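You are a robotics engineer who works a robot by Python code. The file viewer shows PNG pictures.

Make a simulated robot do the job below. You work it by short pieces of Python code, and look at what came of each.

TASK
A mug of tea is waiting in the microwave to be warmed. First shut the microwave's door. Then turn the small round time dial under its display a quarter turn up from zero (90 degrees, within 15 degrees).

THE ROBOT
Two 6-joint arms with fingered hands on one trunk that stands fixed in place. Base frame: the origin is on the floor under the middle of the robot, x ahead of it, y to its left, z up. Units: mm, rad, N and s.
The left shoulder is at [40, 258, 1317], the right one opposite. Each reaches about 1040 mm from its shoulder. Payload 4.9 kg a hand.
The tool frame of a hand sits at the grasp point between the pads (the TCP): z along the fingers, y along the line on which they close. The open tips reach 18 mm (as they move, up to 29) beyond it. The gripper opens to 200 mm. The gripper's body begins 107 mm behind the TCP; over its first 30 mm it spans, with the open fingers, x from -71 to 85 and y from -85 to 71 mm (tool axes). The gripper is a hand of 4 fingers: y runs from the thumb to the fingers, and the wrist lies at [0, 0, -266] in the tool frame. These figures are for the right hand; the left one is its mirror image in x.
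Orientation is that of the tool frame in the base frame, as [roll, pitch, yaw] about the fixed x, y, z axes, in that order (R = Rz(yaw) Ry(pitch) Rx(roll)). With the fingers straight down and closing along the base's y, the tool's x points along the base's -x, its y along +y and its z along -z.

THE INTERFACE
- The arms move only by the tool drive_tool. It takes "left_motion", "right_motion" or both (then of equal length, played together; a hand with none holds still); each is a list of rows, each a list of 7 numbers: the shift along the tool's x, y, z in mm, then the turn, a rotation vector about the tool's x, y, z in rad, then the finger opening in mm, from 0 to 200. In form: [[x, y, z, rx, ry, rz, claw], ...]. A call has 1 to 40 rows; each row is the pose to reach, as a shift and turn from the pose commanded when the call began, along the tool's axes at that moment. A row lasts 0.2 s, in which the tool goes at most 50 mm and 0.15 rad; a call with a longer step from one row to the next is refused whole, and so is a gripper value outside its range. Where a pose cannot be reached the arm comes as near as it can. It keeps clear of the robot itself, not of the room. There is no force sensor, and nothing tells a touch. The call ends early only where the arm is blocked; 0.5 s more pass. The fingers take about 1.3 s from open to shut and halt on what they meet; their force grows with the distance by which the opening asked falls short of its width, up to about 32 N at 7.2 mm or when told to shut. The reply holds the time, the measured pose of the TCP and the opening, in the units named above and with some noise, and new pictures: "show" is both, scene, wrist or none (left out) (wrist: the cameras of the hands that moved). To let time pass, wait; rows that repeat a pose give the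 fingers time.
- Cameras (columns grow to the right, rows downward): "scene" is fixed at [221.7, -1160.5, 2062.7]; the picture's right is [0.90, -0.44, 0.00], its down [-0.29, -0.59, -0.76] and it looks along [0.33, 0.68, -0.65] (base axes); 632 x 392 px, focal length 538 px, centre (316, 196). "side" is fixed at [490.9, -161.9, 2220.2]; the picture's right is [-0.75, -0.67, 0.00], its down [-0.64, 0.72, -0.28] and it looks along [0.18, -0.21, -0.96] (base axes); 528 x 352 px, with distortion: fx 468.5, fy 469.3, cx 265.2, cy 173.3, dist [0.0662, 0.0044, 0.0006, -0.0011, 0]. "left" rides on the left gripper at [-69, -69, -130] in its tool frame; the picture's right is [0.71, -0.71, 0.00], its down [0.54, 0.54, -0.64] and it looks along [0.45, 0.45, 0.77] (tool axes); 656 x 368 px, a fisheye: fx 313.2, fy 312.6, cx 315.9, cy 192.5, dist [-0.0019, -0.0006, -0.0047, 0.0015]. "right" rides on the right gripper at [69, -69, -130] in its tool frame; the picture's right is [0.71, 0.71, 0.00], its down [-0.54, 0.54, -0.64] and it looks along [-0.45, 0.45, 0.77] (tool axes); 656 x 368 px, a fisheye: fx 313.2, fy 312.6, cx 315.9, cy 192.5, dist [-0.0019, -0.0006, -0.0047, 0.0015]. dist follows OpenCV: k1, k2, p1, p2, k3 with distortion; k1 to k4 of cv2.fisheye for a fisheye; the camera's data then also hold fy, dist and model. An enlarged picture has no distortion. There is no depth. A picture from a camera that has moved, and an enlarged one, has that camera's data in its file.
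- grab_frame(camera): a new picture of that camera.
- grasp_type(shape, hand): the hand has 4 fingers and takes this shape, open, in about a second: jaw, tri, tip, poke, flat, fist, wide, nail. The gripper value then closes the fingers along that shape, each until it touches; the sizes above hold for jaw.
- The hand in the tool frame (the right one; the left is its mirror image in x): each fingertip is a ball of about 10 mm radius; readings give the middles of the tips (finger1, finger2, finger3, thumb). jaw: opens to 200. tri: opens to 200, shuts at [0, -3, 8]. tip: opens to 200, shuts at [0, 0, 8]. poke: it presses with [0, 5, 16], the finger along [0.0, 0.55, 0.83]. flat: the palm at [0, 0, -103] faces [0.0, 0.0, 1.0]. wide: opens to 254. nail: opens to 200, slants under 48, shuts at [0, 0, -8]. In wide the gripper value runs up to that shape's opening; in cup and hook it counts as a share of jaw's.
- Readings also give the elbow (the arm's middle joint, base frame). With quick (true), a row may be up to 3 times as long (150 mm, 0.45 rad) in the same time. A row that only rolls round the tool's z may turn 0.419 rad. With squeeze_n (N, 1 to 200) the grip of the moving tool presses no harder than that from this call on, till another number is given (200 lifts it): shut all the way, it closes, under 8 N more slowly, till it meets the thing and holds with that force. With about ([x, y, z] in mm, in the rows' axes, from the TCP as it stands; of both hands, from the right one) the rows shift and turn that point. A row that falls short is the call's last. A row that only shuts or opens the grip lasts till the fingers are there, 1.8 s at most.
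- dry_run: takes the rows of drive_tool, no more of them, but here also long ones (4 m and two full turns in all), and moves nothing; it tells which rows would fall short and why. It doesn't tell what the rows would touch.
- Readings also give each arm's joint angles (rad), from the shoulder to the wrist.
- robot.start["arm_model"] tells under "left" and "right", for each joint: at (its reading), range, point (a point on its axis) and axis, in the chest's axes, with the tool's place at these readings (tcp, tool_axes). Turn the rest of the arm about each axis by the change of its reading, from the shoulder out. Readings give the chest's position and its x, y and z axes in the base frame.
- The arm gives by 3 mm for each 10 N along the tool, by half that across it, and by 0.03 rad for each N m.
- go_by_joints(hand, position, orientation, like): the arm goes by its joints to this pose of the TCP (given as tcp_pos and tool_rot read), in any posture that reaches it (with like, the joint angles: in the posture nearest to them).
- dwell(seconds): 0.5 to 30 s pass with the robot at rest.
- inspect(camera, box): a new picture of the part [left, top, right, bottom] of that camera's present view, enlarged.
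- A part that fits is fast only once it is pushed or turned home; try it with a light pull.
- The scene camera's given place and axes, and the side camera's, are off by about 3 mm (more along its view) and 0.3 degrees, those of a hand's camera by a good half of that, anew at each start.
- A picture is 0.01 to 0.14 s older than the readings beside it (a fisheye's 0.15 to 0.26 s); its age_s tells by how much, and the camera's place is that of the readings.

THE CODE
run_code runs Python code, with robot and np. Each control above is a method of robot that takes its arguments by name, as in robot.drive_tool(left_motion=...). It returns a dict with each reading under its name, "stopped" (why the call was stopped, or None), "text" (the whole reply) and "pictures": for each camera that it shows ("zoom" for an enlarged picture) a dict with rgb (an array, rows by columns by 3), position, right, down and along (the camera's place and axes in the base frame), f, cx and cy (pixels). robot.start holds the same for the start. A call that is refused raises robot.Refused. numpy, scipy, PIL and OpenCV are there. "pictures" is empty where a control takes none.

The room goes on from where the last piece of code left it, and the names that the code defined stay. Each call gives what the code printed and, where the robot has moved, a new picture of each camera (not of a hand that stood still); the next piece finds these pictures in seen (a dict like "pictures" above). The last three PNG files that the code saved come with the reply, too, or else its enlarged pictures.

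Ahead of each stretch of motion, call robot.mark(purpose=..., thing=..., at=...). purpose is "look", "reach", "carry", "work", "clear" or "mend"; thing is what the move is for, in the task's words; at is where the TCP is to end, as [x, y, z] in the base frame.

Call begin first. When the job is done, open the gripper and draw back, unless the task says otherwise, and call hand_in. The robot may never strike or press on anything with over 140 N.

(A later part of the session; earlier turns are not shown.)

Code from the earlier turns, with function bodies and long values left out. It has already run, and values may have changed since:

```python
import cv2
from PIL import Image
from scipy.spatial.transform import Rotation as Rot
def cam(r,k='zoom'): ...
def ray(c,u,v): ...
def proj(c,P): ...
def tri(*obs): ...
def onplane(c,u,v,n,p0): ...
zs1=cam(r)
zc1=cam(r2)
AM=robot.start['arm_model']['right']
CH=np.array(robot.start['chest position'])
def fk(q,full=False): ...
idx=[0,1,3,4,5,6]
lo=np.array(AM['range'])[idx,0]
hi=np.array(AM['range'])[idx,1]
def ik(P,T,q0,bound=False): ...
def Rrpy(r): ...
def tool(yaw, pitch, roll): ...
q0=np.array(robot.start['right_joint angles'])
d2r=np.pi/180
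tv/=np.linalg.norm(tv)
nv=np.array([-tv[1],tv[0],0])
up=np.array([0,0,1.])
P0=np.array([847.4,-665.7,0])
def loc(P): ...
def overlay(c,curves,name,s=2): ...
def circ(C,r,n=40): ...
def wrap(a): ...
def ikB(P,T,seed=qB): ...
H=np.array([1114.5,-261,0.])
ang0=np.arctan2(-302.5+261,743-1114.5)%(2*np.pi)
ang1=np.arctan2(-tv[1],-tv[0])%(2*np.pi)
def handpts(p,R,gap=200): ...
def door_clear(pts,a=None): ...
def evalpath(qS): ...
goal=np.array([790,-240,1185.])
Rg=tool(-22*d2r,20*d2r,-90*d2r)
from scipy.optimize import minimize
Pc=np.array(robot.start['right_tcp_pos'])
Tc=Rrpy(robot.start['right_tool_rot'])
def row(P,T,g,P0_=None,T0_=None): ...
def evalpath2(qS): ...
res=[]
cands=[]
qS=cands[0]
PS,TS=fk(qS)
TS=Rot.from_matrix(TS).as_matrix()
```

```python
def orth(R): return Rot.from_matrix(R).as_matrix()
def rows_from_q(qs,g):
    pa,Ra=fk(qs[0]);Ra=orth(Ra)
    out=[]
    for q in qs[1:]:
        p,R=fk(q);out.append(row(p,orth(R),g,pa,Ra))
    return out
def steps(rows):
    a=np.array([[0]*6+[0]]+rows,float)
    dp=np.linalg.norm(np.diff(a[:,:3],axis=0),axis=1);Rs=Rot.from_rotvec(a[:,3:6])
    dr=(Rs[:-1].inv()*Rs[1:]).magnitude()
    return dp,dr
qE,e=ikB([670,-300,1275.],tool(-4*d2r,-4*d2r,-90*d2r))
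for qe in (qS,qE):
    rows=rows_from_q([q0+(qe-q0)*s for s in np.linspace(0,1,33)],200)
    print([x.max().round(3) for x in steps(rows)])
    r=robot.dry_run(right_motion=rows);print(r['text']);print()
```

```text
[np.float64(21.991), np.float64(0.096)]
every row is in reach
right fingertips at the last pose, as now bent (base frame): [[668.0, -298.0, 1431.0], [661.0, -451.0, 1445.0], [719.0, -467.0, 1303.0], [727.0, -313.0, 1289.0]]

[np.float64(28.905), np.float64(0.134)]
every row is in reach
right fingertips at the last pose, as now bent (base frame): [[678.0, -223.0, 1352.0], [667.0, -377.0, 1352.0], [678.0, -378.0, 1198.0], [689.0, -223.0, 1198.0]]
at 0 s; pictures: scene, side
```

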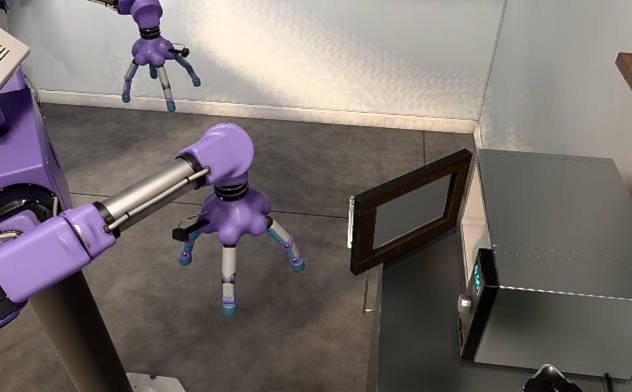

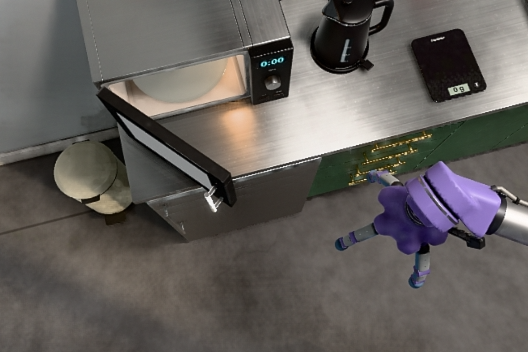

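```python
import time
AX=np.array(AM['axis'],float);PT=np.array(AM['point'],float);AT=np.array(AM['at']);TA=orth(np.array(AM['tool_axes']).T)
def fkv(Q):
    n=len(Q);R=np.tile(np.eye(3),(n,1,1));t=np.zeros((n,3))
    for i in idx:
        a=AX[i]/np.linalg.norm(AX[i]);Ri=Rot.from_rotvec(np.outer(Q[:,i]-AT[i],a)).as_matrix()
        t=t+np.einsum('nij,nj->ni',R,PT[i]-Ri@PT[i]);R=R@Ri
    return R@np.array(AM['tcp'])+t+CH,R@TA
PP=np.array([815,-243,1182.]);TP=tool(-30*d2r,20*d2r,-90*d2r)
qP,e=ikB(PP,TP);print(qP.round(2),e)
def bez(x,ss):
    c1=np.zeros(7);c2=np.zeros(7);c3=np.zeros(7);c1[idx]=x[:6];c2[idx]=x[6:12];c3[idx]=x[12:]
    s=ss[:,None]
    return (1-s)**4*q0+4*(1-s)**3*s*c1+6*(1-s)**2*s**2*c2+4*(1-s)*s**3*c3+s**4*qP
ss=np.linspace(0,1,33)
def pcost(x,v=False):
    Q=bez(x,ss);p,R=fkv(Q);Rs=Rot.from_matrix(R)
    dp=np.linalg.norm(np.diff(p,axis=0),axis=1);dr=(Rs[:-1].inv()*Rs[1:]).magnitude();dq=np.linalg.norm(np.diff(Q,axis=0),axis=1)
    cl=np.array([min(door_clear(handpts(p[i],R[i],0))) for i in range(16,33)])
    lim=np.maximum(0,Q[:,idx]-(hi-np.array([.1,.1,.2,.1,.1,.1])))+np.maximum(0,(lo+.06)-Q[:,idx])
    c=32*((dp**2).sum()+(250**2)*(dr**2).sum()+(90**2)*(dq**2).sum())/1000+(np.maximum(0,48-cl)**2).sum()*.5+1e5*(lim**2).sum()
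    if v: return Q,p,R,dp,dr,dq,cl
    return c
x0=np.concatenate([(q0+(qP-q0)*s)[idx] for s in (.25,.5,.75)])
t0=time.time();s=minimize(pcost,x0,method='BFGS',options=dict(maxiter=40));print(time.time()-t0,s.fun,pcost(x0));xb=s.x
Q,p,R,dp,dr,dq,cl=pcost(xb,True)
print(dp.sum(),dr.sum(),dp.max(),dr.max(),cl.round())
for i in range(0,33,2): print(i,Q[i].round(2),p[i].round(),R[i][:,2].round(2),fk(Q[i],True)[2][3].round())
```

```text
[ 0.61 -0.37  0.    1.63 -0.54 -1.32  1.59] 2.7343094609257854e-13
2.8791444301605225 1625.736524816279 5708.133661415544
534.881225665934 3.1371598177486013 29.946295686417127 0.1494726119227845 [80. 75. 71. 67. 63. 59. 56. 54. 54. 55. 56. 53. 47. 47. 48. 47. 25.]
0 [ 0.26  2.13  0.    2.01 -1.59  1.94  1.84] [ 401. -457. 1275.] [ 0. -0. -1.] [  21. -575. 1515.]
2 [ 0.21  2.08  0.    1.92 -1.42  1.75  1.89] [ 448. -445. 1272.] [ 0.1   0.18 -0.98] [  34. -584. 1500.]
4 [ 0.14  2.06  0.    1.85 -1.25  1.57  1.95] [ 491. -433. 1268.] [ 0.19  0.32 -0.93] [  47. -587. 1494.]
6 [ 0.07  2.05  0.    1.81 -1.06  1.37  2.  ] [ 531. -417. 1261.] [ 0.28  0.44 -0.85] [  61. -589. 1489.]
8 [-0.    2.02  0.    1.79 -0.87  1.16  2.03] [ 568. -399. 1253.] [ 0.37  0.55 -0.75] [  73. -594. 1478.]
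10 [-0.07  1.96  0.    1.81 -0.67  0.94  2.02] [ 602. -380. 1245.] [ 0.48  0.63 -0.61] [  82. -602. 1456.]
12 [-0.11  1.87  0.    1.84 -0.48  0.71  1.98] [ 631. -366. 1239.] [ 0.6   0.67 -0.44] [  84. -615. 1421.]
14 [-0.13  1.73  0.    1.89 -0.29  0.47  1.9 ] [ 653. -361. 1235.] [ 0.72  0.64 -0.26] [  80. -626. 1370.]
16 [-0.12  1.54  0.    1.96 -0.11  0.23  1.78] [ 669. -363. 1233.] [ 0.83  0.55 -0.1 ] [  71. -631. 1301.]
18 [-0.09  1.31  0.    2.03  0.04 -0.02  1.64] [ 679. -365. 1230.] [0.91 0.41 0.03] [  64. -618. 1217.]
20 [-0.03  1.04  0.    2.1   0.16 -0.27  1.49] [ 685. -361. 1230.] [0.96 0.26 0.1 ] [  67. -579. 1126.]
22 [ 0.06  0.74  0.    2.15  0.23 -0.51  1.34] [ 692. -348. 1237.] [0.98 0.13 0.13] [  88. -511. 1044.]
24 [ 0.16  0.44  0.    2.17  0.25 -0.74  1.22] [ 704. -328. 1250.] [0.99 0.02 0.11] [ 126. -417.  989.]
26 [ 0.28  0.15  0.    2.15  0.2  -0.94  1.15] [ 724. -304. 1260.] [ 1.   -0.07  0.05] [ 172. -314.  970.]
28 [ 0.4  -0.1   0.    2.06  0.06 -1.11  1.17] [ 753. -276. 1257.] [ 0.99 -0.15 -0.06] [ 214. -220.  987.]
30 [ 0.51 -0.29  0.    1.89 -0.18 -1.24  1.3 ] [ 787. -248. 1231.] [ 0.94 -0.26 -0.23] [ 245. -152. 1021.]
32 [ 0.61 -0.37  0.    1.63 -0.54 -1.32  1.59] [ 815. -243. 1182.] [ 0.81 -0.47 -0.34] [ 267. -122. 1051.]
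at 0 s; pictures: none, as the robot has not moved
```

```python
PP=np.array([828,-243,1192.]);TP=tool(-28*d2r,27*d2r,-90*d2r)
qP,e=ikB(PP,TP);print(qP.round(2),e)
def pc2(x):
    Q=bez(x,np.linspace(0,1,80))
    return pcost(x)+2e4*(np.maximum(0,.42-np.hypot(Q[:,1]-np.pi/2,Q[:,5]))**2).sum()
outs=[]
for sg in (1,-1):
    x1=xb.copy();x1[[4,10,16]]+=sg*.45
    s=minimize(pc2,x1,method='BFGS',options=dict(maxiter=50));outs.append(s.x)
    Q,p,R,dp,dr,dq,cl=pcost(s.x,True)
    print(s.fun,dp.sum(),dr.sum(),dp.max(),dr.max(),cl.round())
    for i in range(0,33,4): print(i,Q[i].round(2),p[i].round(),R[i][:,2].round(2),fk(Q[i],True)[2][3].round())
    rows=rows_from_q(bez(s.x,np.linspace(0,1,37)),0)
    print([x.max().round(3) for x in steps(rows)])
    print(robot.dry_run(right_motion=rows)['text'])
```

```text
[ 0.73 -0.31  0.    1.57 -0.32 -1.52  1.61] 5.302307412154091e-13
1357.978912837032 542.5249417149822 3.3424709064403992 30.16447178197321 0.13597661575437586 [84. 76. 69. 63. 57. 52. 49. 48. 49. 48. 49. 49. 46. 48. 48. 47. 38.]
0 [ 0.26  2.13  0.    2.01 -1.59  1.94  1.84] [ 401. -457. 1275.] [ 0. -0. -1.] [  21. -575. 1515.]
4 [ 0.14  2.03  0.    1.82 -1.26  1.59  1.91] [ 493. -441. 1267.] [ 0.19  0.35 -0.92] [  49. -592. 1484.]
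8 [ 0.01  1.91  0.    1.74 -0.88  1.24  1.92] [ 569. -414. 1252.] [ 0.37  0.62 -0.69] [  71. -609. 1442.]
12 [-0.07  1.69  0.    1.76 -0.51  0.83  1.84] [ 631. -392. 1239.] [ 0.6   0.73 -0.32] [  76. -628. 1358.]
16 [-0.07  1.33  0.    1.87 -0.19  0.36  1.66] [ 675. -385. 1230.] [0.82 0.56 0.05] [  66. -620. 1225.]
20 [ 0.03  0.85  0.    2.02  0.03 -0.17  1.43] [ 702. -372. 1232.] [0.95 0.22 0.22] [  79. -537. 1070.]
24 [ 0.21  0.32  0.    2.1   0.11 -0.72  1.25] [ 726. -338. 1253.] [ 0.99 -0.07  0.15] [ 147. -375.  977.]
28 [ 0.46 -0.13  0.    2.01  0.01 -1.2   1.24] [ 767. -281. 1257.] [ 0.97 -0.2  -0.12] [ 235. -210. 1000.]
32 [ 0.73 -0.31  0.    1.57 -0.32 -1.52  1.61] [ 828. -243. 1192.] [ 0.79 -0.42 -0.45] [ 300. -142. 1073.]
[np.float64(27.162), np.float64(0.122)]
right hand would fall short: row 34, 35, 36 (row 34: the arm would meet the robot's body; short by 21.0 mm and 0.087 rad; no clear posture reaches the last pose from here; it does with the tool turned by [0.157, 0.122, 0.157] rad about the base axes)
right fingertips at the last pose, as now bent (base frame): [[901.0, -194.0, 1257.0], [829.0, -331.0, 1257.0], [767.0, -298.0, 1119.0], [839.0, -161.0, 1119.0]]
1423.3027002616689 596.9519296655535 2.9023120239977285 32.00367302758938 0.15928766538723838 [84. 85. 87. 90. 91. 91. 89. 84. 79. 71. 62. 54. 48. 46. 51. 52. 38.]
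0 [ 0.26  2.13  0.    2.01 -1.59  1.94  1.84] [ 401. -457. 1275.] [ 0. -0. -1.] [  21. -575. 1515.]
4 [ 0.08  2.22  0.    1.9  -1.13  1.42  2.05] [ 496. -412. 1265.] [ 0.19  0.24 -0.95] [  54. -554. 1545.]
8 [-0.08  2.35  0.    1.91 -0.63  0.9   2.2 ] [ 576. -340. 1254.] [ 0.39  0.42 -0.82] [  93. -524. 1574.]
12 [-0.17  2.3   0.    2.02 -0.15  0.37  2.18] [ 634. -297. 1242.] [ 0.63  0.51 -0.59] [ 114. -537. 1555.]
16 [-0.16  1.98  0.    2.16  0.25 -0.17  2.  ] [ 656. -320. 1236.] [ 0.86  0.38 -0.34] [  96. -600. 1458.]
20 [-0.04  1.4   0.    2.28  0.51 -0.67  1.69] [ 652. -347. 1231.] [ 0.97  0.18 -0.19] [  71. -626. 1253.]
24 [ 0.18  0.67  0.    2.29  0.55 -1.11  1.39] [ 671. -335. 1249.] [ 0.99  0.03 -0.1 ] [ 126. -490. 1035.]
28 [ 0.46 -0.    0.    2.09  0.3  -1.42  1.28] [ 741. -284. 1253.] [ 0.97 -0.1  -0.21] [ 235. -257.  996.]
32 [ 0.73 -0.31  0.    1.57 -0.32 -1.52  1.61] [ 828. -243. 1192.] [ 0.79 -0.42 -0.45] [ 300. -142. 1073.]
[np.float64(28.691), np.float64(0.144)]
right hand would fall short: row 35, 36 (row 35: the arm would meet the robot's body; short by 23.0 mm and 0.105 rad; no clear posture reaches the last pose from here; it does with the tool turned by [0.157, 0.122, 0.157] rad about the base axes)
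right fingertips at the last pose, as now bent (base frame): [[901.0, -194.0, 1257.0], [829.0, -331.0, 1257.0], [767.0, -298.0, 1119.0], [839.0, -161.0, 1119.0]]
at 0 s; pictures: scene, side
```

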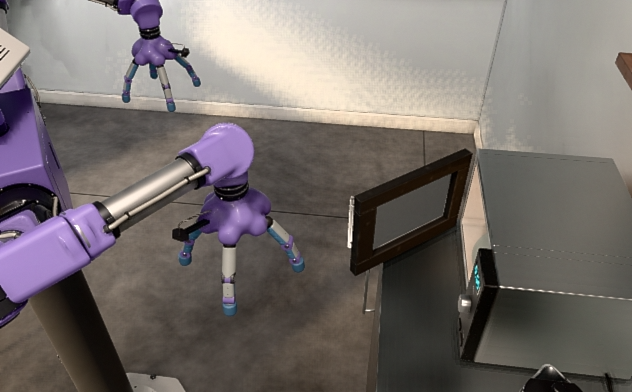

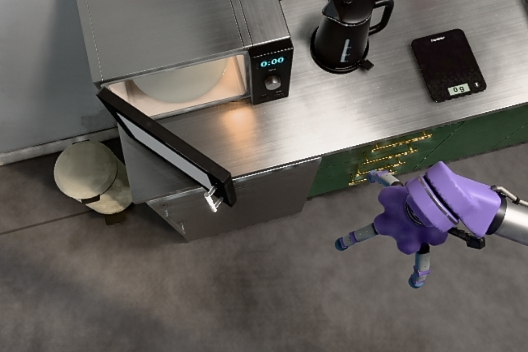

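```python
for k in (0,1): print(bez(outs[k],np.linspace(0,1,37))[32:].round(2))
balls=np.array([[10,0,8],[0,10,8],[-10,0,8],[0,-10,8.]])
def push_pose(a,yaw,pit,rr=275,z=1176,gap=0,roll=-90):
    u=np.array([np.cos(a),np.sin(a),0]);n=np.array([u[1],-u[0],0])
    T=tool(yaw*d2r,pit*d2r,roll*d2r);B=balls@T.T
    off=10-(B@n).min()+gap
    c=B.mean(0)
    P=H+u*(rr-c@u)+n*off;P[2]=z-c[2]
    return P,T
print(np.array([np.sin(ang0),-np.cos(ang0)]))
for yaw,pit,gap,z in [(-14,30,22,1186),(-16,30,18,1182),(-21,30,0,1176)]:
    P,T=push_pose(ang0,yaw,pit,gap=gap,z=z);q,e=ikB(P,T);print(P.round(),q.round(2),round(e,1),np.round(door_clear(handpts(P,T,0))))
for s_ in np.linspace(0,1,6):
    a=ang0+(ang1-ang0)*s_;P,T=push_pose(a,-21-12.6*min(1,s_*2.5),30-18*s_);q,e=ikB(P,T);print(P.round(),q.round(2),round(e,1),np.round(door_clear(handpts(P,T,0),a)))
```

```text
[[ 0.49 -0.17  0.    1.98 -0.02 -1.25  1.26]
 [ 0.55 -0.23  0.    1.91 -0.07 -1.33  1.31]
 [ 0.61 -0.28  0.    1.82 -0.14 -1.41  1.39]
 [ 0.67 -0.31  0.    1.7  -0.23 -1.47  1.48]
 [ 0.73 -0.31  0.    1.57 -0.32 -1.52  1.61]]
[[ 0.49 -0.06  0.    2.05  0.25 -1.44  1.29]
 [ 0.55 -0.17  0.    1.96  0.13 -1.48  1.32]
 [ 0.61 -0.24  0.    1.85  0.   -1.5   1.39]
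 [ 0.67 -0.3   0.    1.72 -0.15 -1.52  1.48]
 [ 0.73 -0.31  0.    1.57 -0.32 -1.52  1.61]]
[-0.11101873  0.99381831]
[ 830. -250. 1190.] [ 0.72 -0.17  0.    1.66  0.09 -1.6   1.42] 0.0 [32. 40.]
[ 831. -254. 1186.] [ 0.71 -0.18  0.    1.64  0.05 -1.59  1.44] 0.0 [28. 36.]
[ 833. -271. 1180.] [ 0.72 -0.18  0.    1.61 -0.03 -1.58  1.52] 0.0 [10. 30.]
[ 833. -271. 1180.] [ 0.72 -0.18  0.    1.61 -0.03 -1.58  1.52] 0.0 [10. 30.]
[ 839. -319. 1180.] [ 0.72 -0.12  0.    1.58 -0.13 -1.5   1.59] 0.0 [10. 27.]
[ 855. -365. 1179.] [ 0.74 -0.06  0.    1.49 -0.24 -1.41  1.68] 0.0 [10. 28.]
[ 878. -408. 1179.] [ 0.76  0.02  0.    1.4  -0.25 -1.28  1.68] 0.0 [10. 32.]
[ 909. -447. 1178.] [ 0.81  0.09  0.    1.26 -0.3  -1.11  1.69] 0.0 [10. 39.]
[ 946. -479. 1178.] [ 0.9   0.13  0.    1.06 -0.43 -0.91  1.73] 0.0 [10. 48.]
at 0 s; pictures: none, as the robot has not moved
```

```python
PP,TP=push_pose(ang0,-14,30,gap=24,z=1186);qP,e=ikB(PP,TP)
def pc3(x):
    Q=bez(x,np.linspace(0,1,80))
    return pc2(x)+2e5*(np.maximum(0,-.185-Q[:,1])**2).sum()
s=minimize(pc3,outs[0],method='BFGS',options=dict(maxiter=60));xb=s.x
Q,p,R,dp,dr,dq,cl=pcost(xb,True)
print(s.fun,dp.sum(),dr.sum(),dp.max(),dr.max(),cl.round())
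for i in range(0,33,2): print(i,Q[i].round(2),p[i].round(),R[i][:,2].round(2),fk(Q[i],True)[2][3].round())
QA=bez(xb,np.linspace(0,1,33));rowsA=rows_from_q(QA,0)
print([x.max().round(3) for x in steps(rowsA)])
ex=[row(*push_pose(ang0,-21,30),0)]
for s_ in (.33,.66,1):
    ex.append(row(*push_pose(ang0+(ang1-ang0)*s_,-21-12.6*min(1,s_*2.5),30-18*s_),0))
Dg=np.array([858,-607.5,1065.])
ex+=[row(Dg+nv*70+tv*60+up*60,tool(-33.6*d2r,5*d2r,-120*d2r),60),row(Dg+nv*3,tool(-33.6*d2r,0,-145*d2r),60),row(Dg+nv*3,tool(-33.6*d2r,0,-100*d2r),60),row(Dg+nv*3,tool(-33.6*d2r,0,-50*d2r),60)]
print(robot.dry_run(right_motion=rowsA+ex)['text'])
```

```text
1346.8638255933035 521.4079013577004 3.1715599253043374 33.07675434236561 0.14776691600370478 [90. 83. 77. 72. 68. 64. 61. 57. 54. 51. 48. 47. 49. 47. 48. 47. 34.]
0 [ 0.26  2.13  0.    2.01 -1.59  1.94  1.84] [ 401. -457. 1275.] [ 0. -0. -1.] [  21. -575. 1515.]
2 [ 0.19  2.08  0.    1.91 -1.4   1.75  1.89] [ 447. -442. 1267.] [ 0.08  0.19 -0.98] [  37. -583. 1503.]
4 [ 0.12  2.05  0.    1.84 -1.22  1.59  1.92] [ 486. -428. 1260.] [ 0.15  0.36 -0.92] [  52. -589. 1491.]
6 [ 0.05  2.    0.    1.78 -1.03  1.43  1.92] [ 522. -412. 1251.] [ 0.22  0.52 -0.83] [  66. -596. 1474.]
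8 [-0.02  1.94  0.    1.76 -0.84  1.27  1.91] [ 553. -395. 1241.] [ 0.3   0.65 -0.7 ] [  76. -606. 1450.]
10 [-0.08  1.85  0.    1.76 -0.65  1.1   1.87] [ 581. -377. 1231.] [ 0.4   0.74 -0.54] [  81. -616. 1416.]
12 [-0.12  1.73  0.    1.8  -0.46  0.9   1.81] [ 606. -361. 1222.] [ 0.51  0.79 -0.35] [  80. -626. 1370.]
14 [-0.14  1.57  0.    1.85 -0.28  0.68  1.72] [ 627. -349. 1216.] [ 0.63  0.76 -0.15] [  73. -631. 1313.]
16 [-0.15  1.39  0.    1.93 -0.1   0.44  1.62] [ 644. -341. 1211.] [0.75 0.66 0.02] [  62. -625. 1244.]
18 [-0.13  1.17  0.    2.02  0.06  0.17  1.51] [ 657. -334. 1208.] [0.85 0.51 0.12] [  54. -602. 1169.]
20 [-0.09  0.94  0.    2.11  0.21 -0.12  1.39] [ 665. -324. 1207.] [0.92 0.35 0.16] [  54. -558. 1093.]
22 [-0.02  0.69  0.    2.18  0.32 -0.41  1.29] [ 672. -309. 1212.] [0.97 0.22 0.13] [  68. -495. 1028.]
24 [ 0.08  0.44  0.    2.22  0.4  -0.71  1.21] [ 682. -291. 1221.] [0.99 0.13 0.07] [  99. -418.  983.]
26 [ 0.2   0.21  0.    2.21  0.42 -1.    1.16] [ 700. -272. 1230.] [ 1.    0.07 -0.02] [ 145. -337.  966.]
28 [ 0.35  0.02  0.    2.13  0.39 -1.25  1.17] [ 731. -254. 1230.] [ 0.99  0.03 -0.15] [ 198. -265.  977.]
30 [ 0.52 -0.12  0.    1.96  0.28 -1.46  1.25] [ 776. -239. 1217.] [ 0.95 -0.04 -0.32] [ 253. -214. 1011.]
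32 [ 0.72 -0.18  0.    1.66  0.09 -1.6   1.42] [ 830. -248. 1190.] [ 0.84 -0.21 -0.5 ] [ 306. -192. 1061.]
[np.float64(33.077), np.float64(0.148)]
every row is in reach
right fingertips at the last pose, as now bent (base frame): [[867.0, -602.0, 1173.0], [801.0, -700.0, 1073.0], [856.0, -618.0, 955.0], [922.0, -519.0, 1054.0]]
at 0 s; pictures: scene, side
```

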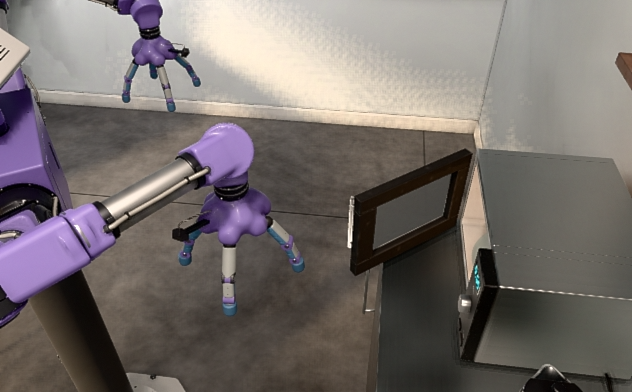

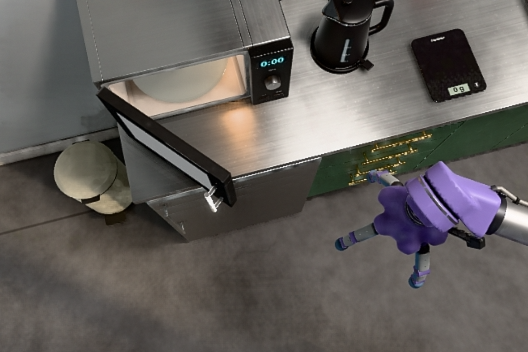

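```python
for i,rw in enumerate(rowsA): rw[6]=float(max(0,200-20*(i+1)))
robot.mark(purpose="reach",thing="the microwave's door",at=PP.tolist())
r=robot.drive_tool(right_motion=[[float(x) for x in rw] for rw in rowsA])
print(r['text'])
Pc=Pc+Tc@np.array(rowsA[-1][:3]);Tc=Tc@Rot.from_rotvec(rowsA[-1][3:6]).as_matrix();print(Pc,Rot.from_matrix(Tc).as_euler('xyz'))
```

```text
clock: 7.0
left_tcp_pos: [443.6, 405.3, 1200.7]
left_tool_rot: [3.141, 0.0, 3.141]
left_finger_gap: 199.9
left_shape: jaw
left_fingertips: [[-110.0, 0.3, 8.4], [0.3, 109.7, 7.8], [109.9, -0.1, 7.9], [0.0, -110.2, 8.4]]
left_joint angles: [-0.024, 2.396, 0.0, 2.056, -1.223, 1.419, -1.628]
left_elbow: [78.5, 509.5, 1588.1]
right_tcp_pos: [831.0, -247.9, 1191.0]
right_tool_rot: [2.265, -0.656, 0.86]
right_finger_gap: 0.0
right_shape: jaw
right_fingertips: [[7.7, -0.3, 8.3], [-0.4, 10.0, 10.4], [-7.9, 0.0, 8.7], [0.3, -9.8, 8.9]]
right_joint angles: [0.721, -0.175, 0.0, 1.648, 0.094, -1.604, 1.422]
right_elbow: [305.7, -193.7, 1064.6]
right joints allow a turn about the tool's z of: [1.571, -4.363]
chest position: [-0.2, 0.3, 1316.3]
chest axes: [[1.0, 0.0, 0.0002], [0.0, 1.0, 0.0001], [-0.0002, -0.0001, 1.0]]
[ 829.73112231 -247.9485431  1190.22993801] [ 2.25428094 -0.6592972   0.86484195]
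at 7 s; pictures: scene, right, side
```

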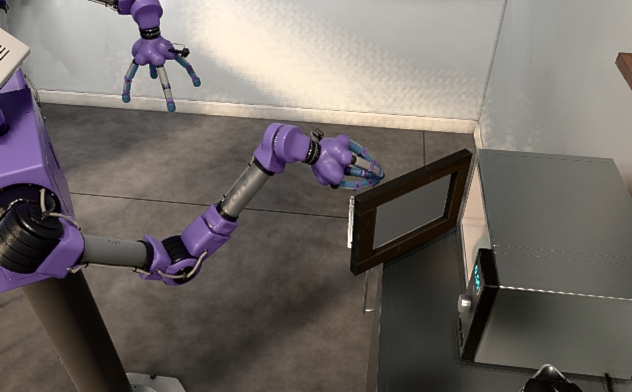

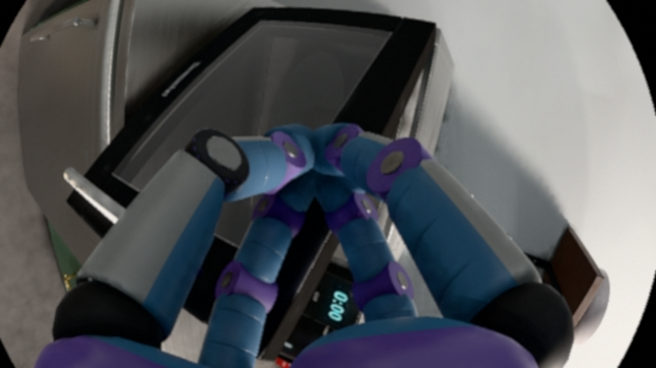

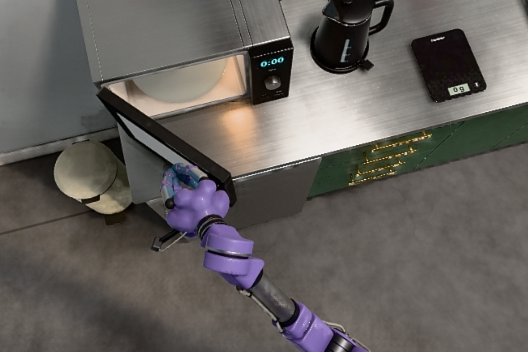

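```python
rA=r
Pm=np.array(r['right_tcp_pos']);Tm=Rrpy(r['right_tool_rot']);tips=Pm+np.array(r['right_fingertips'])@Tm.T
def line(a,b,n=40): return [np.array(a)+(np.array(b)-np.array(a))*s for s in np.linspace(0,1,n)]
def doorc(a):
    u=np.array([np.cos(a),np.sin(a),0]);n=np.array([u[1],-u[0],0])
    return line(H+up*1197,H+u*374+up*1197,80)+line(H+up*924,H+u*374+up*924,80)+line(H+up*924,H+up*1197)+line(H+u*374+up*924,H+u*374+up*1197)+line(H+u*350+n*40+up*970,H+u*350+n*40+up*1151)
def sph(c,P,r_=10):
    d=P-c['position'];d/=np.linalg.norm(d);a=np.cross(d,up);a/=np.linalg.norm(a);b=np.cross(d,a)
    return [P+r_*(np.cos(t)*a+np.sin(t)*b) for t in np.linspace(0,6.28,20)]
za=cam(robot.inspect(camera="side", box=[140,135,250,235]));zb=cam(robot.inspect(camera="scene", box=[310,125,420,215]))
overlay(za,[(sum([sph(za,t) for t in tips],[]),(255,255,0)),(doorc(ang0),(255,0,0))],'o1.png')
overlay(zb,[(sum([sph(zb,t) for t in tips],[]),(255,255,0)),(doorc(ang0),(255,0,0))],'o2.png')
hc=seen['right'];overlay(hc,[(doorc(ang0),(255,0,0)),(circ(Dg,20),(0,255,0))],'o3.png')
```

```text
at 7 s; pictures: o1.png, o2.png, o3.png
```

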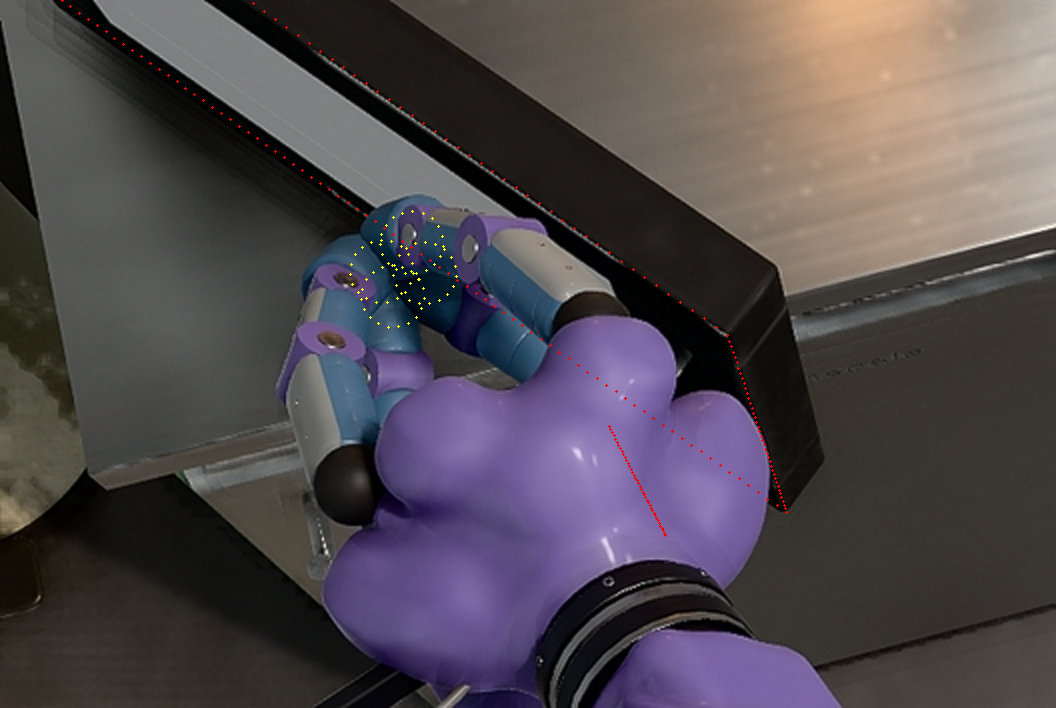

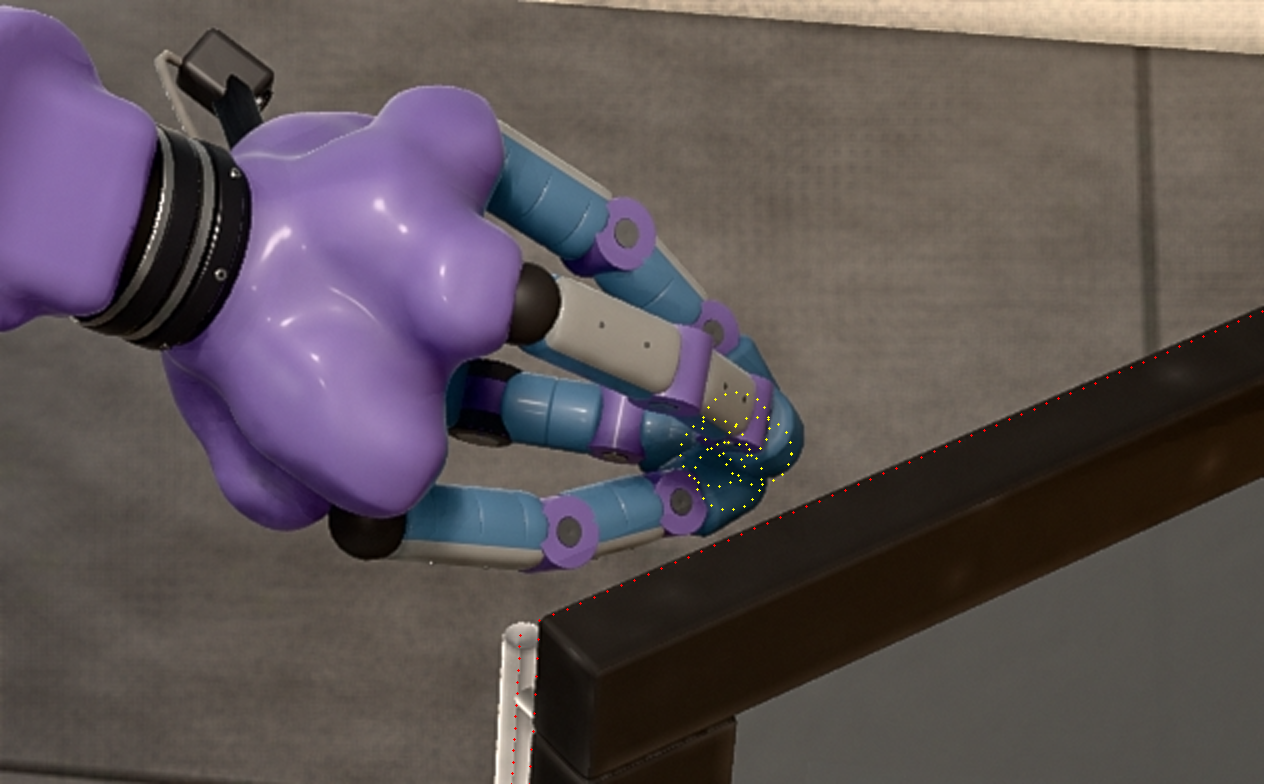

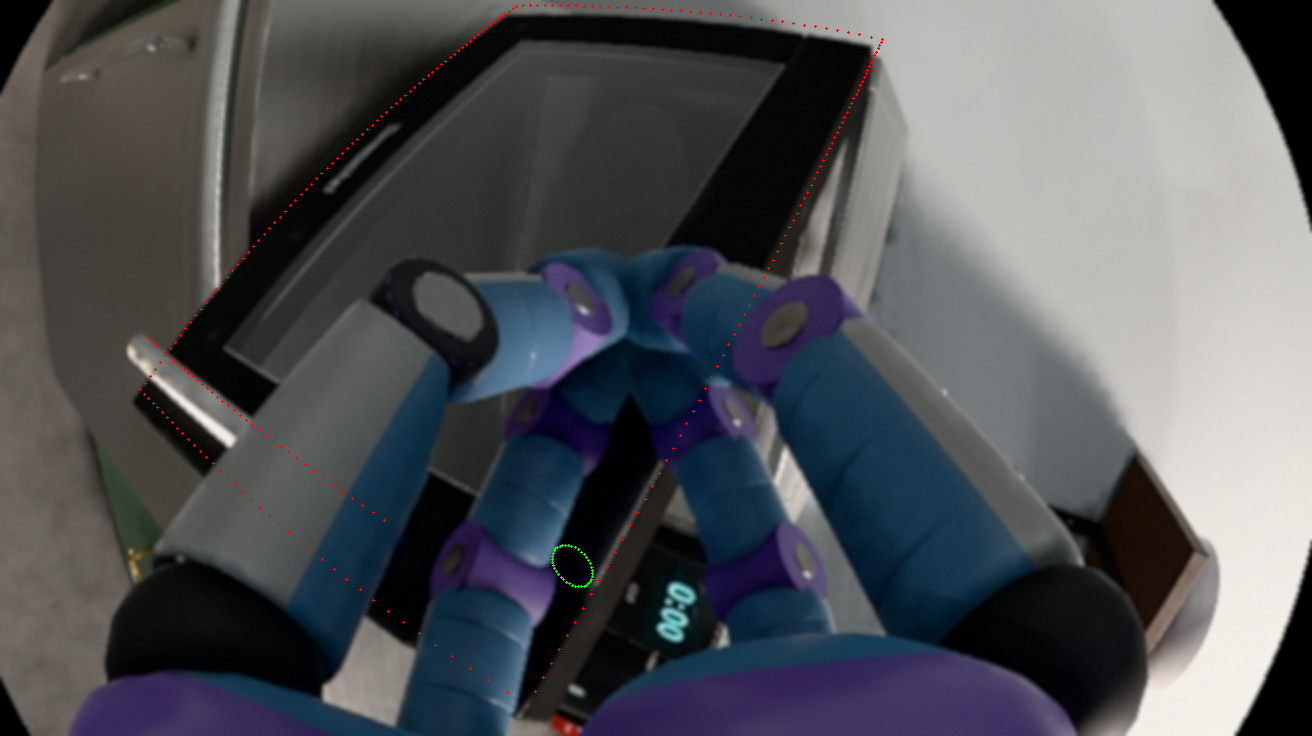

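```python
def go(poses,**kw):
    global Pc,Tc
    rows=[[float(x) for x in row(P,T,g)] for P,T,g in poses]
    dp,dr=steps(rows);print('steps',dp.round(0),dr.max().round(3))
    r=robot.drive_tool(right_motion=rows,**kw)
    Pc,Tc=np.array(poses[-1][0],float),poses[-1][1]
    print('stopped:',r['stopped'])
    print('\n'.join(l for l in r['text'].split('\n') if not l.startswith(('left','chest'))))
    print('commanded',Pc.round(1),Rot.from_matrix(Tc).as_euler('xyz').round(3))
    return r
poses=[(*push_pose(ang0,-17,30,gap=13,z=1180),0),(*push_pose(ang0,-20,30,gap=2,z=1176),0)]
for s_ in (.04,.10,.18,.27,.37,.47,.57,.66,.745,.82,.88,.925,.96,.985,1.0):
    poses.append((*push_pose(ang0+(ang1-ang0)*s_,-21-12.6*min(1,s_*2.2),30-18*s_,z=1176-3*s_),0))
print(robot.dry_run(right_motion=[[float(x) for x in row(*p_)] for p_ in poses])['text'])
robot.mark(purpose="work",thing="the microwave's door",at=poses[-1][0].tolist())
r=go(poses)
```

```text
every row is in reach
right fingertips at the last pose, as now bent (base frame): [[957.0, -480.0, 1177.0], [951.0, -492.0, 1178.0], [949.0, -488.0, 1166.0], [956.0, -478.0, 1165.0]]
steps [13. 11. 11. 14. 19. 22. 24. 25. 25. 22. 21. 19. 15. 11.  9.  6.  4.] 0.058
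stopped: None
clock: 10.7
right_tcp_pos: [943.1, -476.7, 1175.3]
right_tool_rot: [1.868, -0.766, 0.772]
right_finger_gap: 0.0
right_shape: jaw
right_fingertips: [[7.7, -0.3, 8.3], [-0.4, 10.0, 10.4], [-7.9, 0.0, 8.7], [0.3, -9.8, 8.9]]
right_joint angles: [0.89, 0.126, 0.0, 1.066, -0.428, -0.923, 1.74]
right_elbow: [348.6, -301.9, 1108.4]
right joints allow a turn about the tool's z of: [1.222, -4.712]
commanded [ 946.3 -479.4 1174.7] [ 1.863 -0.764  0.779]
at 11 s; pictures: scene, right, side
```

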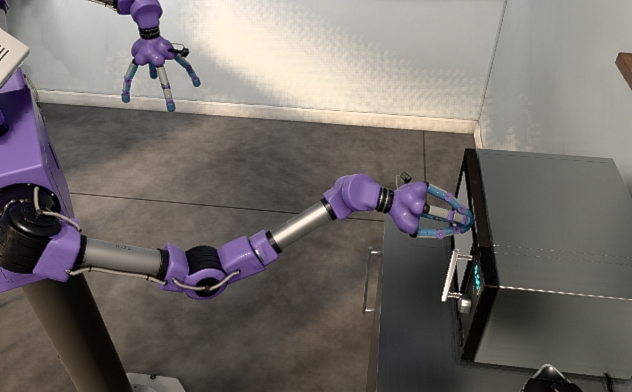

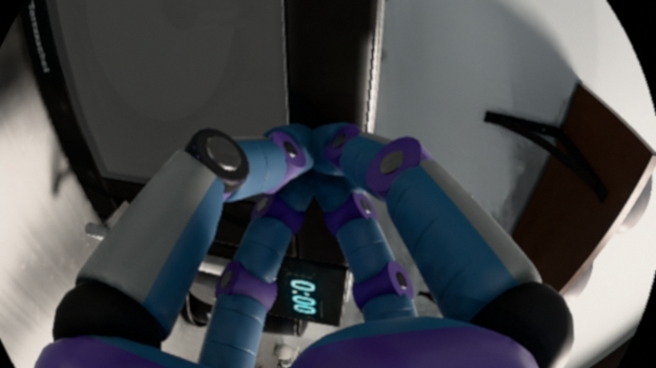

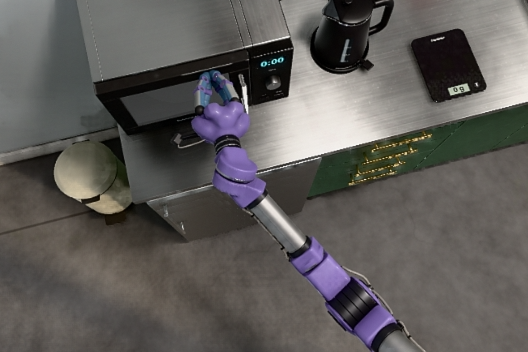

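```python
rB=r;hcB=seen['right']
z1=cam(robot.inspect(camera="side", box=[215,30,305,110]));z2=cam(robot.inspect(camera="scene", box=[440,215,520,295]))
z3=cam(robot.inspect(camera="side", box=[85,55,175,135]))
```

```text
at 11 s; pictures: 034_zoom.png, 035_zoom.png, 036_zoom.png
```

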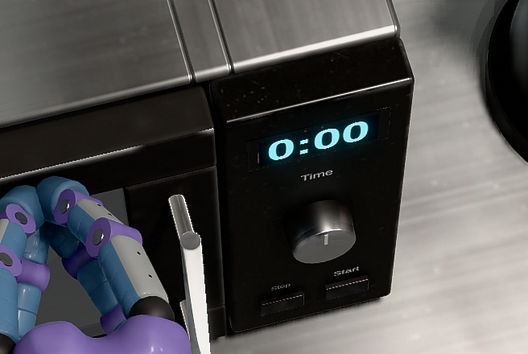

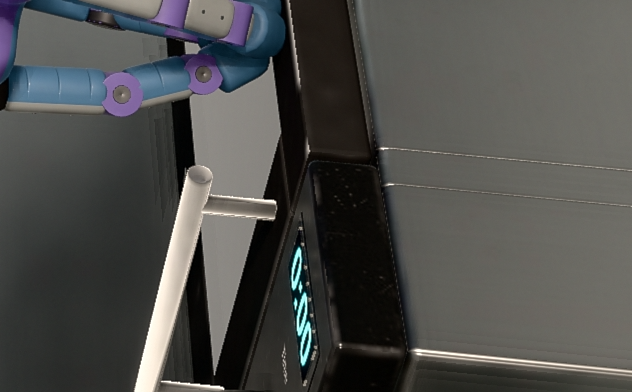

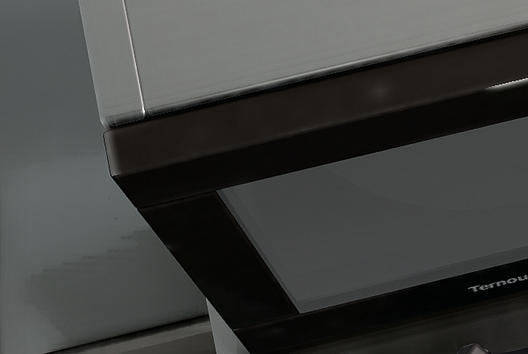

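```python
ht=tri((z1,191,241),(z2,199,175));print(ht,loc(ht[0]))
v0=np.array([762.8,-260.3])-H[:2];v1=ht[0][:2]-H[:2]
print('turned',(np.arctan2(v1[1],v1[0])-np.arctan2(v0[1],v0[0]))%(2*np.pi)/d2r,np.linalg.norm(v0),np.linalg.norm(v1),(ang1-ang0)/d2r)
def bright(c,name,g=.5,s=2,box=None):
    im=(255*(c['rgb']/255.)**g).astype(np.uint8)
    if box: im=im[box[1]:box[3],box[0]:box[2]]
    Image.fromarray(cv2.resize(im,None,fx=s,fy=s,interpolation=cv2.INTER_CUBIC)).save(name)
bright(z1,'o1.png',s=4,box=[120,30,360,220]);bright(z2,'o2.png',s=4,box=[230,60,450,260])
```

```text
(array([ 889.8, -527.8, 1149.4]), [0.3, 0.3]) [ 138.3   40.9 1149.4]
turned 50.00982357453014 351.7006966157446 348.8156103158229 50.04714178294705
at 11 s; pictures: o1.png, o2.png
```

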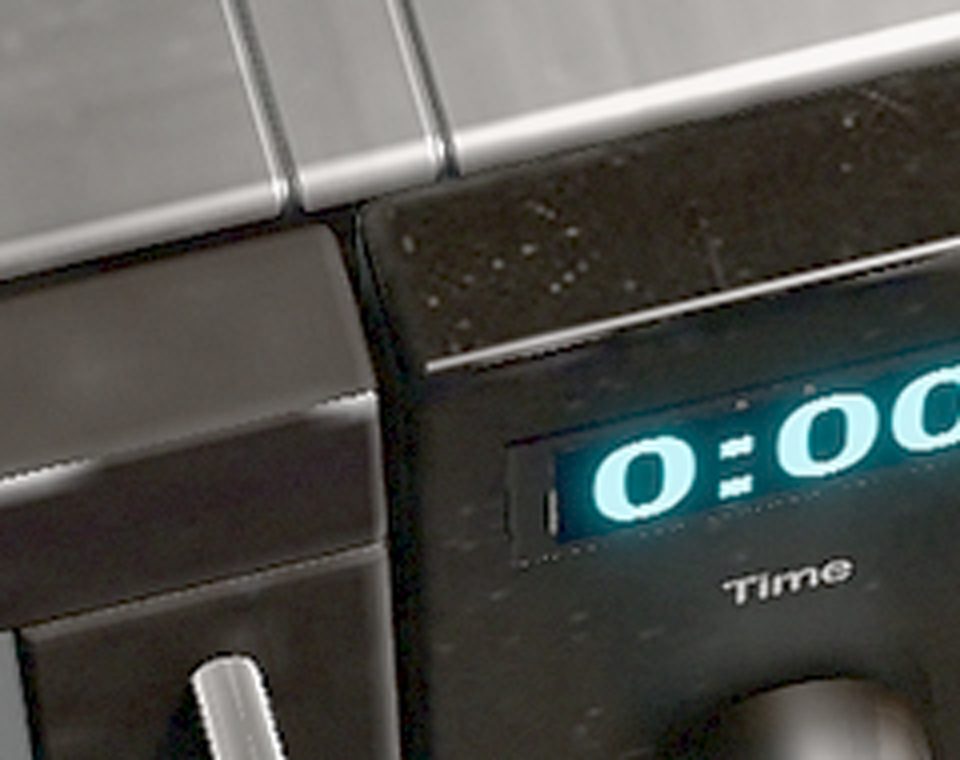

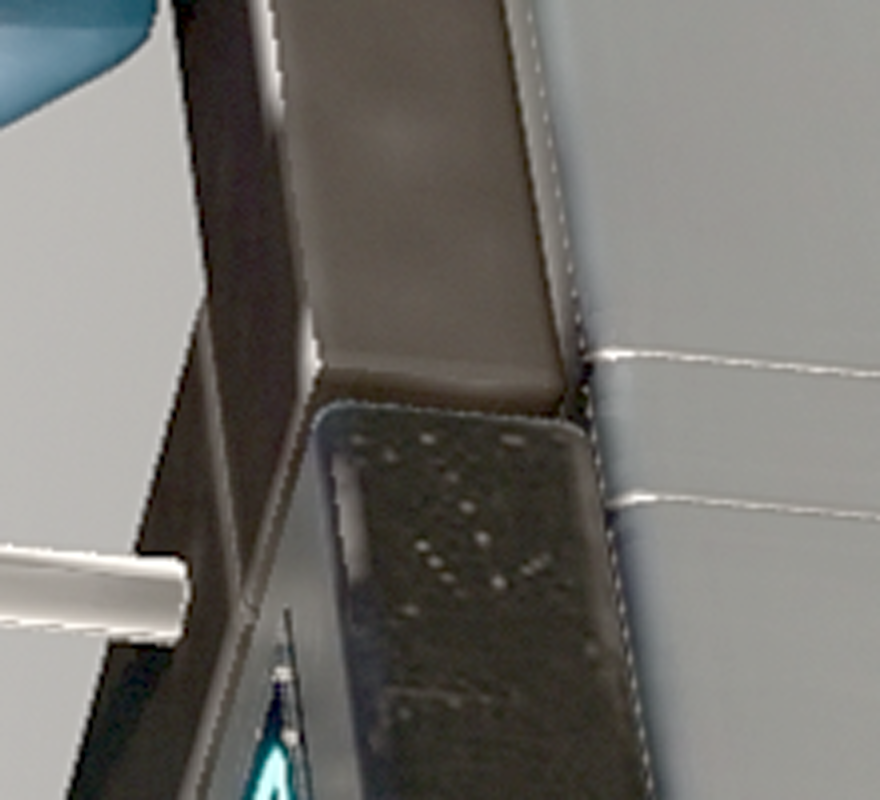

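```python
def W(t,n,z): return P0+t*tv+n*nv+z*up
print(loc(rB['right_tcp_pos']),loc(Pc),loc(Dg))
cp=np.array([loc(Pc),[205,125,1178],[70,150,1075],[54,75,1065]],float)
def bz3(cp,s): return (1-s)**3*cp[0]+3*(1-s)**2*s*cp[1]+3*(1-s)*s*s*cp[2]+s**3*cp[3]
poses=[]
N=12
for i in range(1,N+1):
    s_=i/N;s2=.5*s_+.5*(3*s_**2-2*s_**3);k=np.clip((s_-.1)/.85,0,1)
    poses.append((W(*bz3(cp,s2)),tool(-33.6*d2r,12*(1-k)*d2r,(-90-50*k)*d2r),float(np.clip((i-3)*10,0,58))))
def hp2(P,T,g):
    r_=g/2+10;pts=[]
    for d in ([1,0],[0,1],[-1,0],[0,-1]):
        for rr_,z_ in ((r_,8+g*.16),(r_+14,-12+g*.1),(r_+24,-28),(max(52,r_+25),-45),(62,-75),(62,-100)): pts.append([d[0]*rr_,d[1]*rr_,z_])
    pts+=[[69,-69,-130],[85,-85,-140]]
    return P+np.array(pts)@T.T
for P,T,g in poses: print(loc(P),g,np.round(door_clear(hp2(P,T,g),ang1)),hp2(P,T,g)[:,2].min().round())
print(robot.dry_run(right_motion=[[float(x) for x in row(*p_)] for p_ in poses])['text'])
print('counter z', tri((zs1,311,270),(zc1,262,362))[0][2]-12)
```

```text
[ 210.4   24.8 1175.3] [ 209.9   20.6 1174.7] [  54.4   23.4 1065. ]
[ 208.1   36.1 1174.4] 0.0 [25. 45.] 1147.0
[ 202.9   54.8 1171.6] 0.0 [44. 46.] 1140.0
[ 192.9   74.2 1165.2] 0.0 [64. 45.] 1129.0
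[ 177.8   92.  1154.8] 10.0 [79. 39.] 1114.0
[ 158.3  106.  1140.9] 20.0 [91. 42.] 1096.0
[ 136.1  115.1 1124.8] 30.0 [98. 48.] 1076.0
[ 113.6  118.3 1108.3] 40.0 [100.  52.] 1056.0
[  93.1  115.9 1093.2] 50.0 [98. 48.] 1037.0
[  76.4  108.5 1080.9] 58.0 [90. 41.] 1014.0
[  64.5   97.8 1072.3] 58.0 [79. 37.] 994.0
[  57.4   85.8 1067.3] 58.0 [69. 35.] 979.0
[  54.   75. 1065.] 58.0 [59. 35.] 973.0
every row is in reach
right fingertips at the last pose, as now bent (base frame): [[826.0, -577.0, 1063.0], [823.0, -584.0, 1074.0], [817.0, -591.0, 1065.0], [821.0, -585.0, 1054.0]]
counter z 911.6
at 11 s; pictures: scene, side
```

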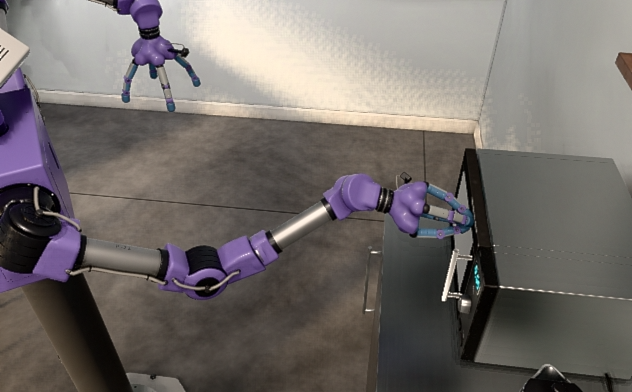

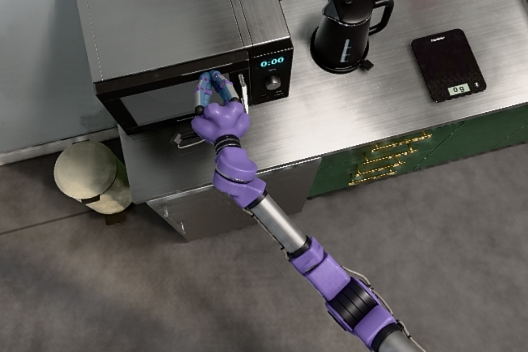

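```python
robot.mark(purpose="reach",thing="the time dial",at=poses[-1][0].tolist())
r=go(poses);rC=r
```

```text
steps [16. 20. 23. 26. 28. 29. 28. 26. 22. 18. 15. 12.] 0.088
stopped: None
clock: 13.5
right_tcp_pos: [815.2, -579.5, 1065.1]
right_tool_rot: [1.573, 0.086, 0.984]
right_finger_gap: 56.7
right_shape: jaw
right_fingertips: [[38.3, 0.1, 8.1], [-0.4, 39.4, 8.1], [-38.3, -0.4, 8.3], [-0.2, -38.9, 9.1]]
right_joint angles: [0.386, 0.375, 0.0, 1.398, -0.677, -0.654, 1.225]
right_elbow: [197.9, -398.4, 1007.6]
right joints allow a turn about the tool's z of: [1.745, -4.189]
commanded [ 814.8 -579.2 1065. ] [1.571 0.087 0.984]
at 14 s; pictures: scene, right, side
```

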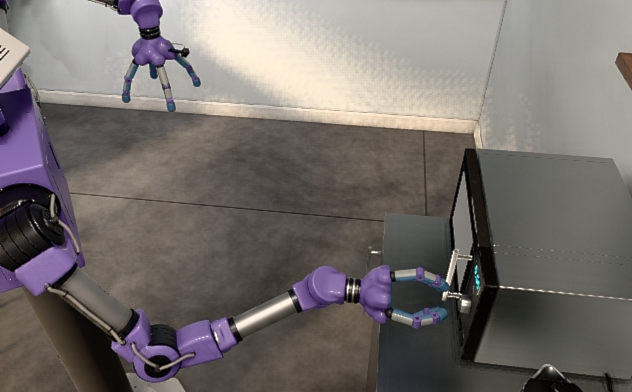

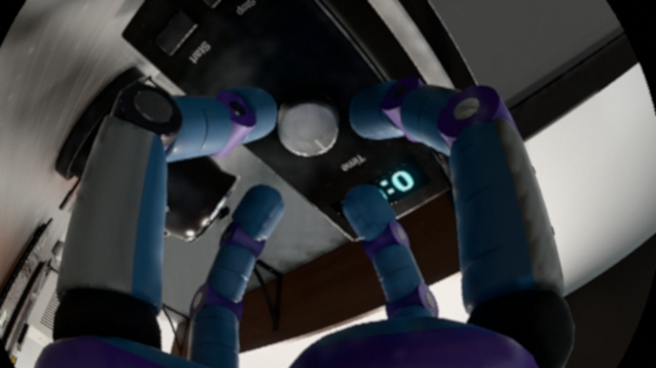

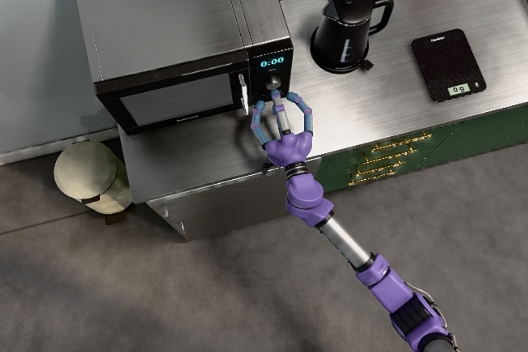

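```python
Pm=np.array(r['right_tcp_pos']);Tm=Rrpy(r['right_tool_rot']);tips=Pm+np.array(r['right_fingertips'])@Tm.T
zh=cam(robot.inspect(camera="right", box=[230,70,400,185]))
za=cam(robot.inspect(camera="side", box=[240,60,315,125]));zb=cam(robot.inspect(camera="scene", box=[410,265,490,335]))
cur=lambda c:[(sum([sph(c,t) for t in tips],[]),(255,255,0)),(circ(Dg,19),(255,0,0)),(circ(Dg-21*nv,20),(0,255,0))]
overlay(zh,cur(zh),'o1.png');overlay(za,cur(za),'o2.png');overlay(zb,cur(zb),'o3.png')
```

```text
at 14 s; pictures: o1.png, o2.png, o3.png
```

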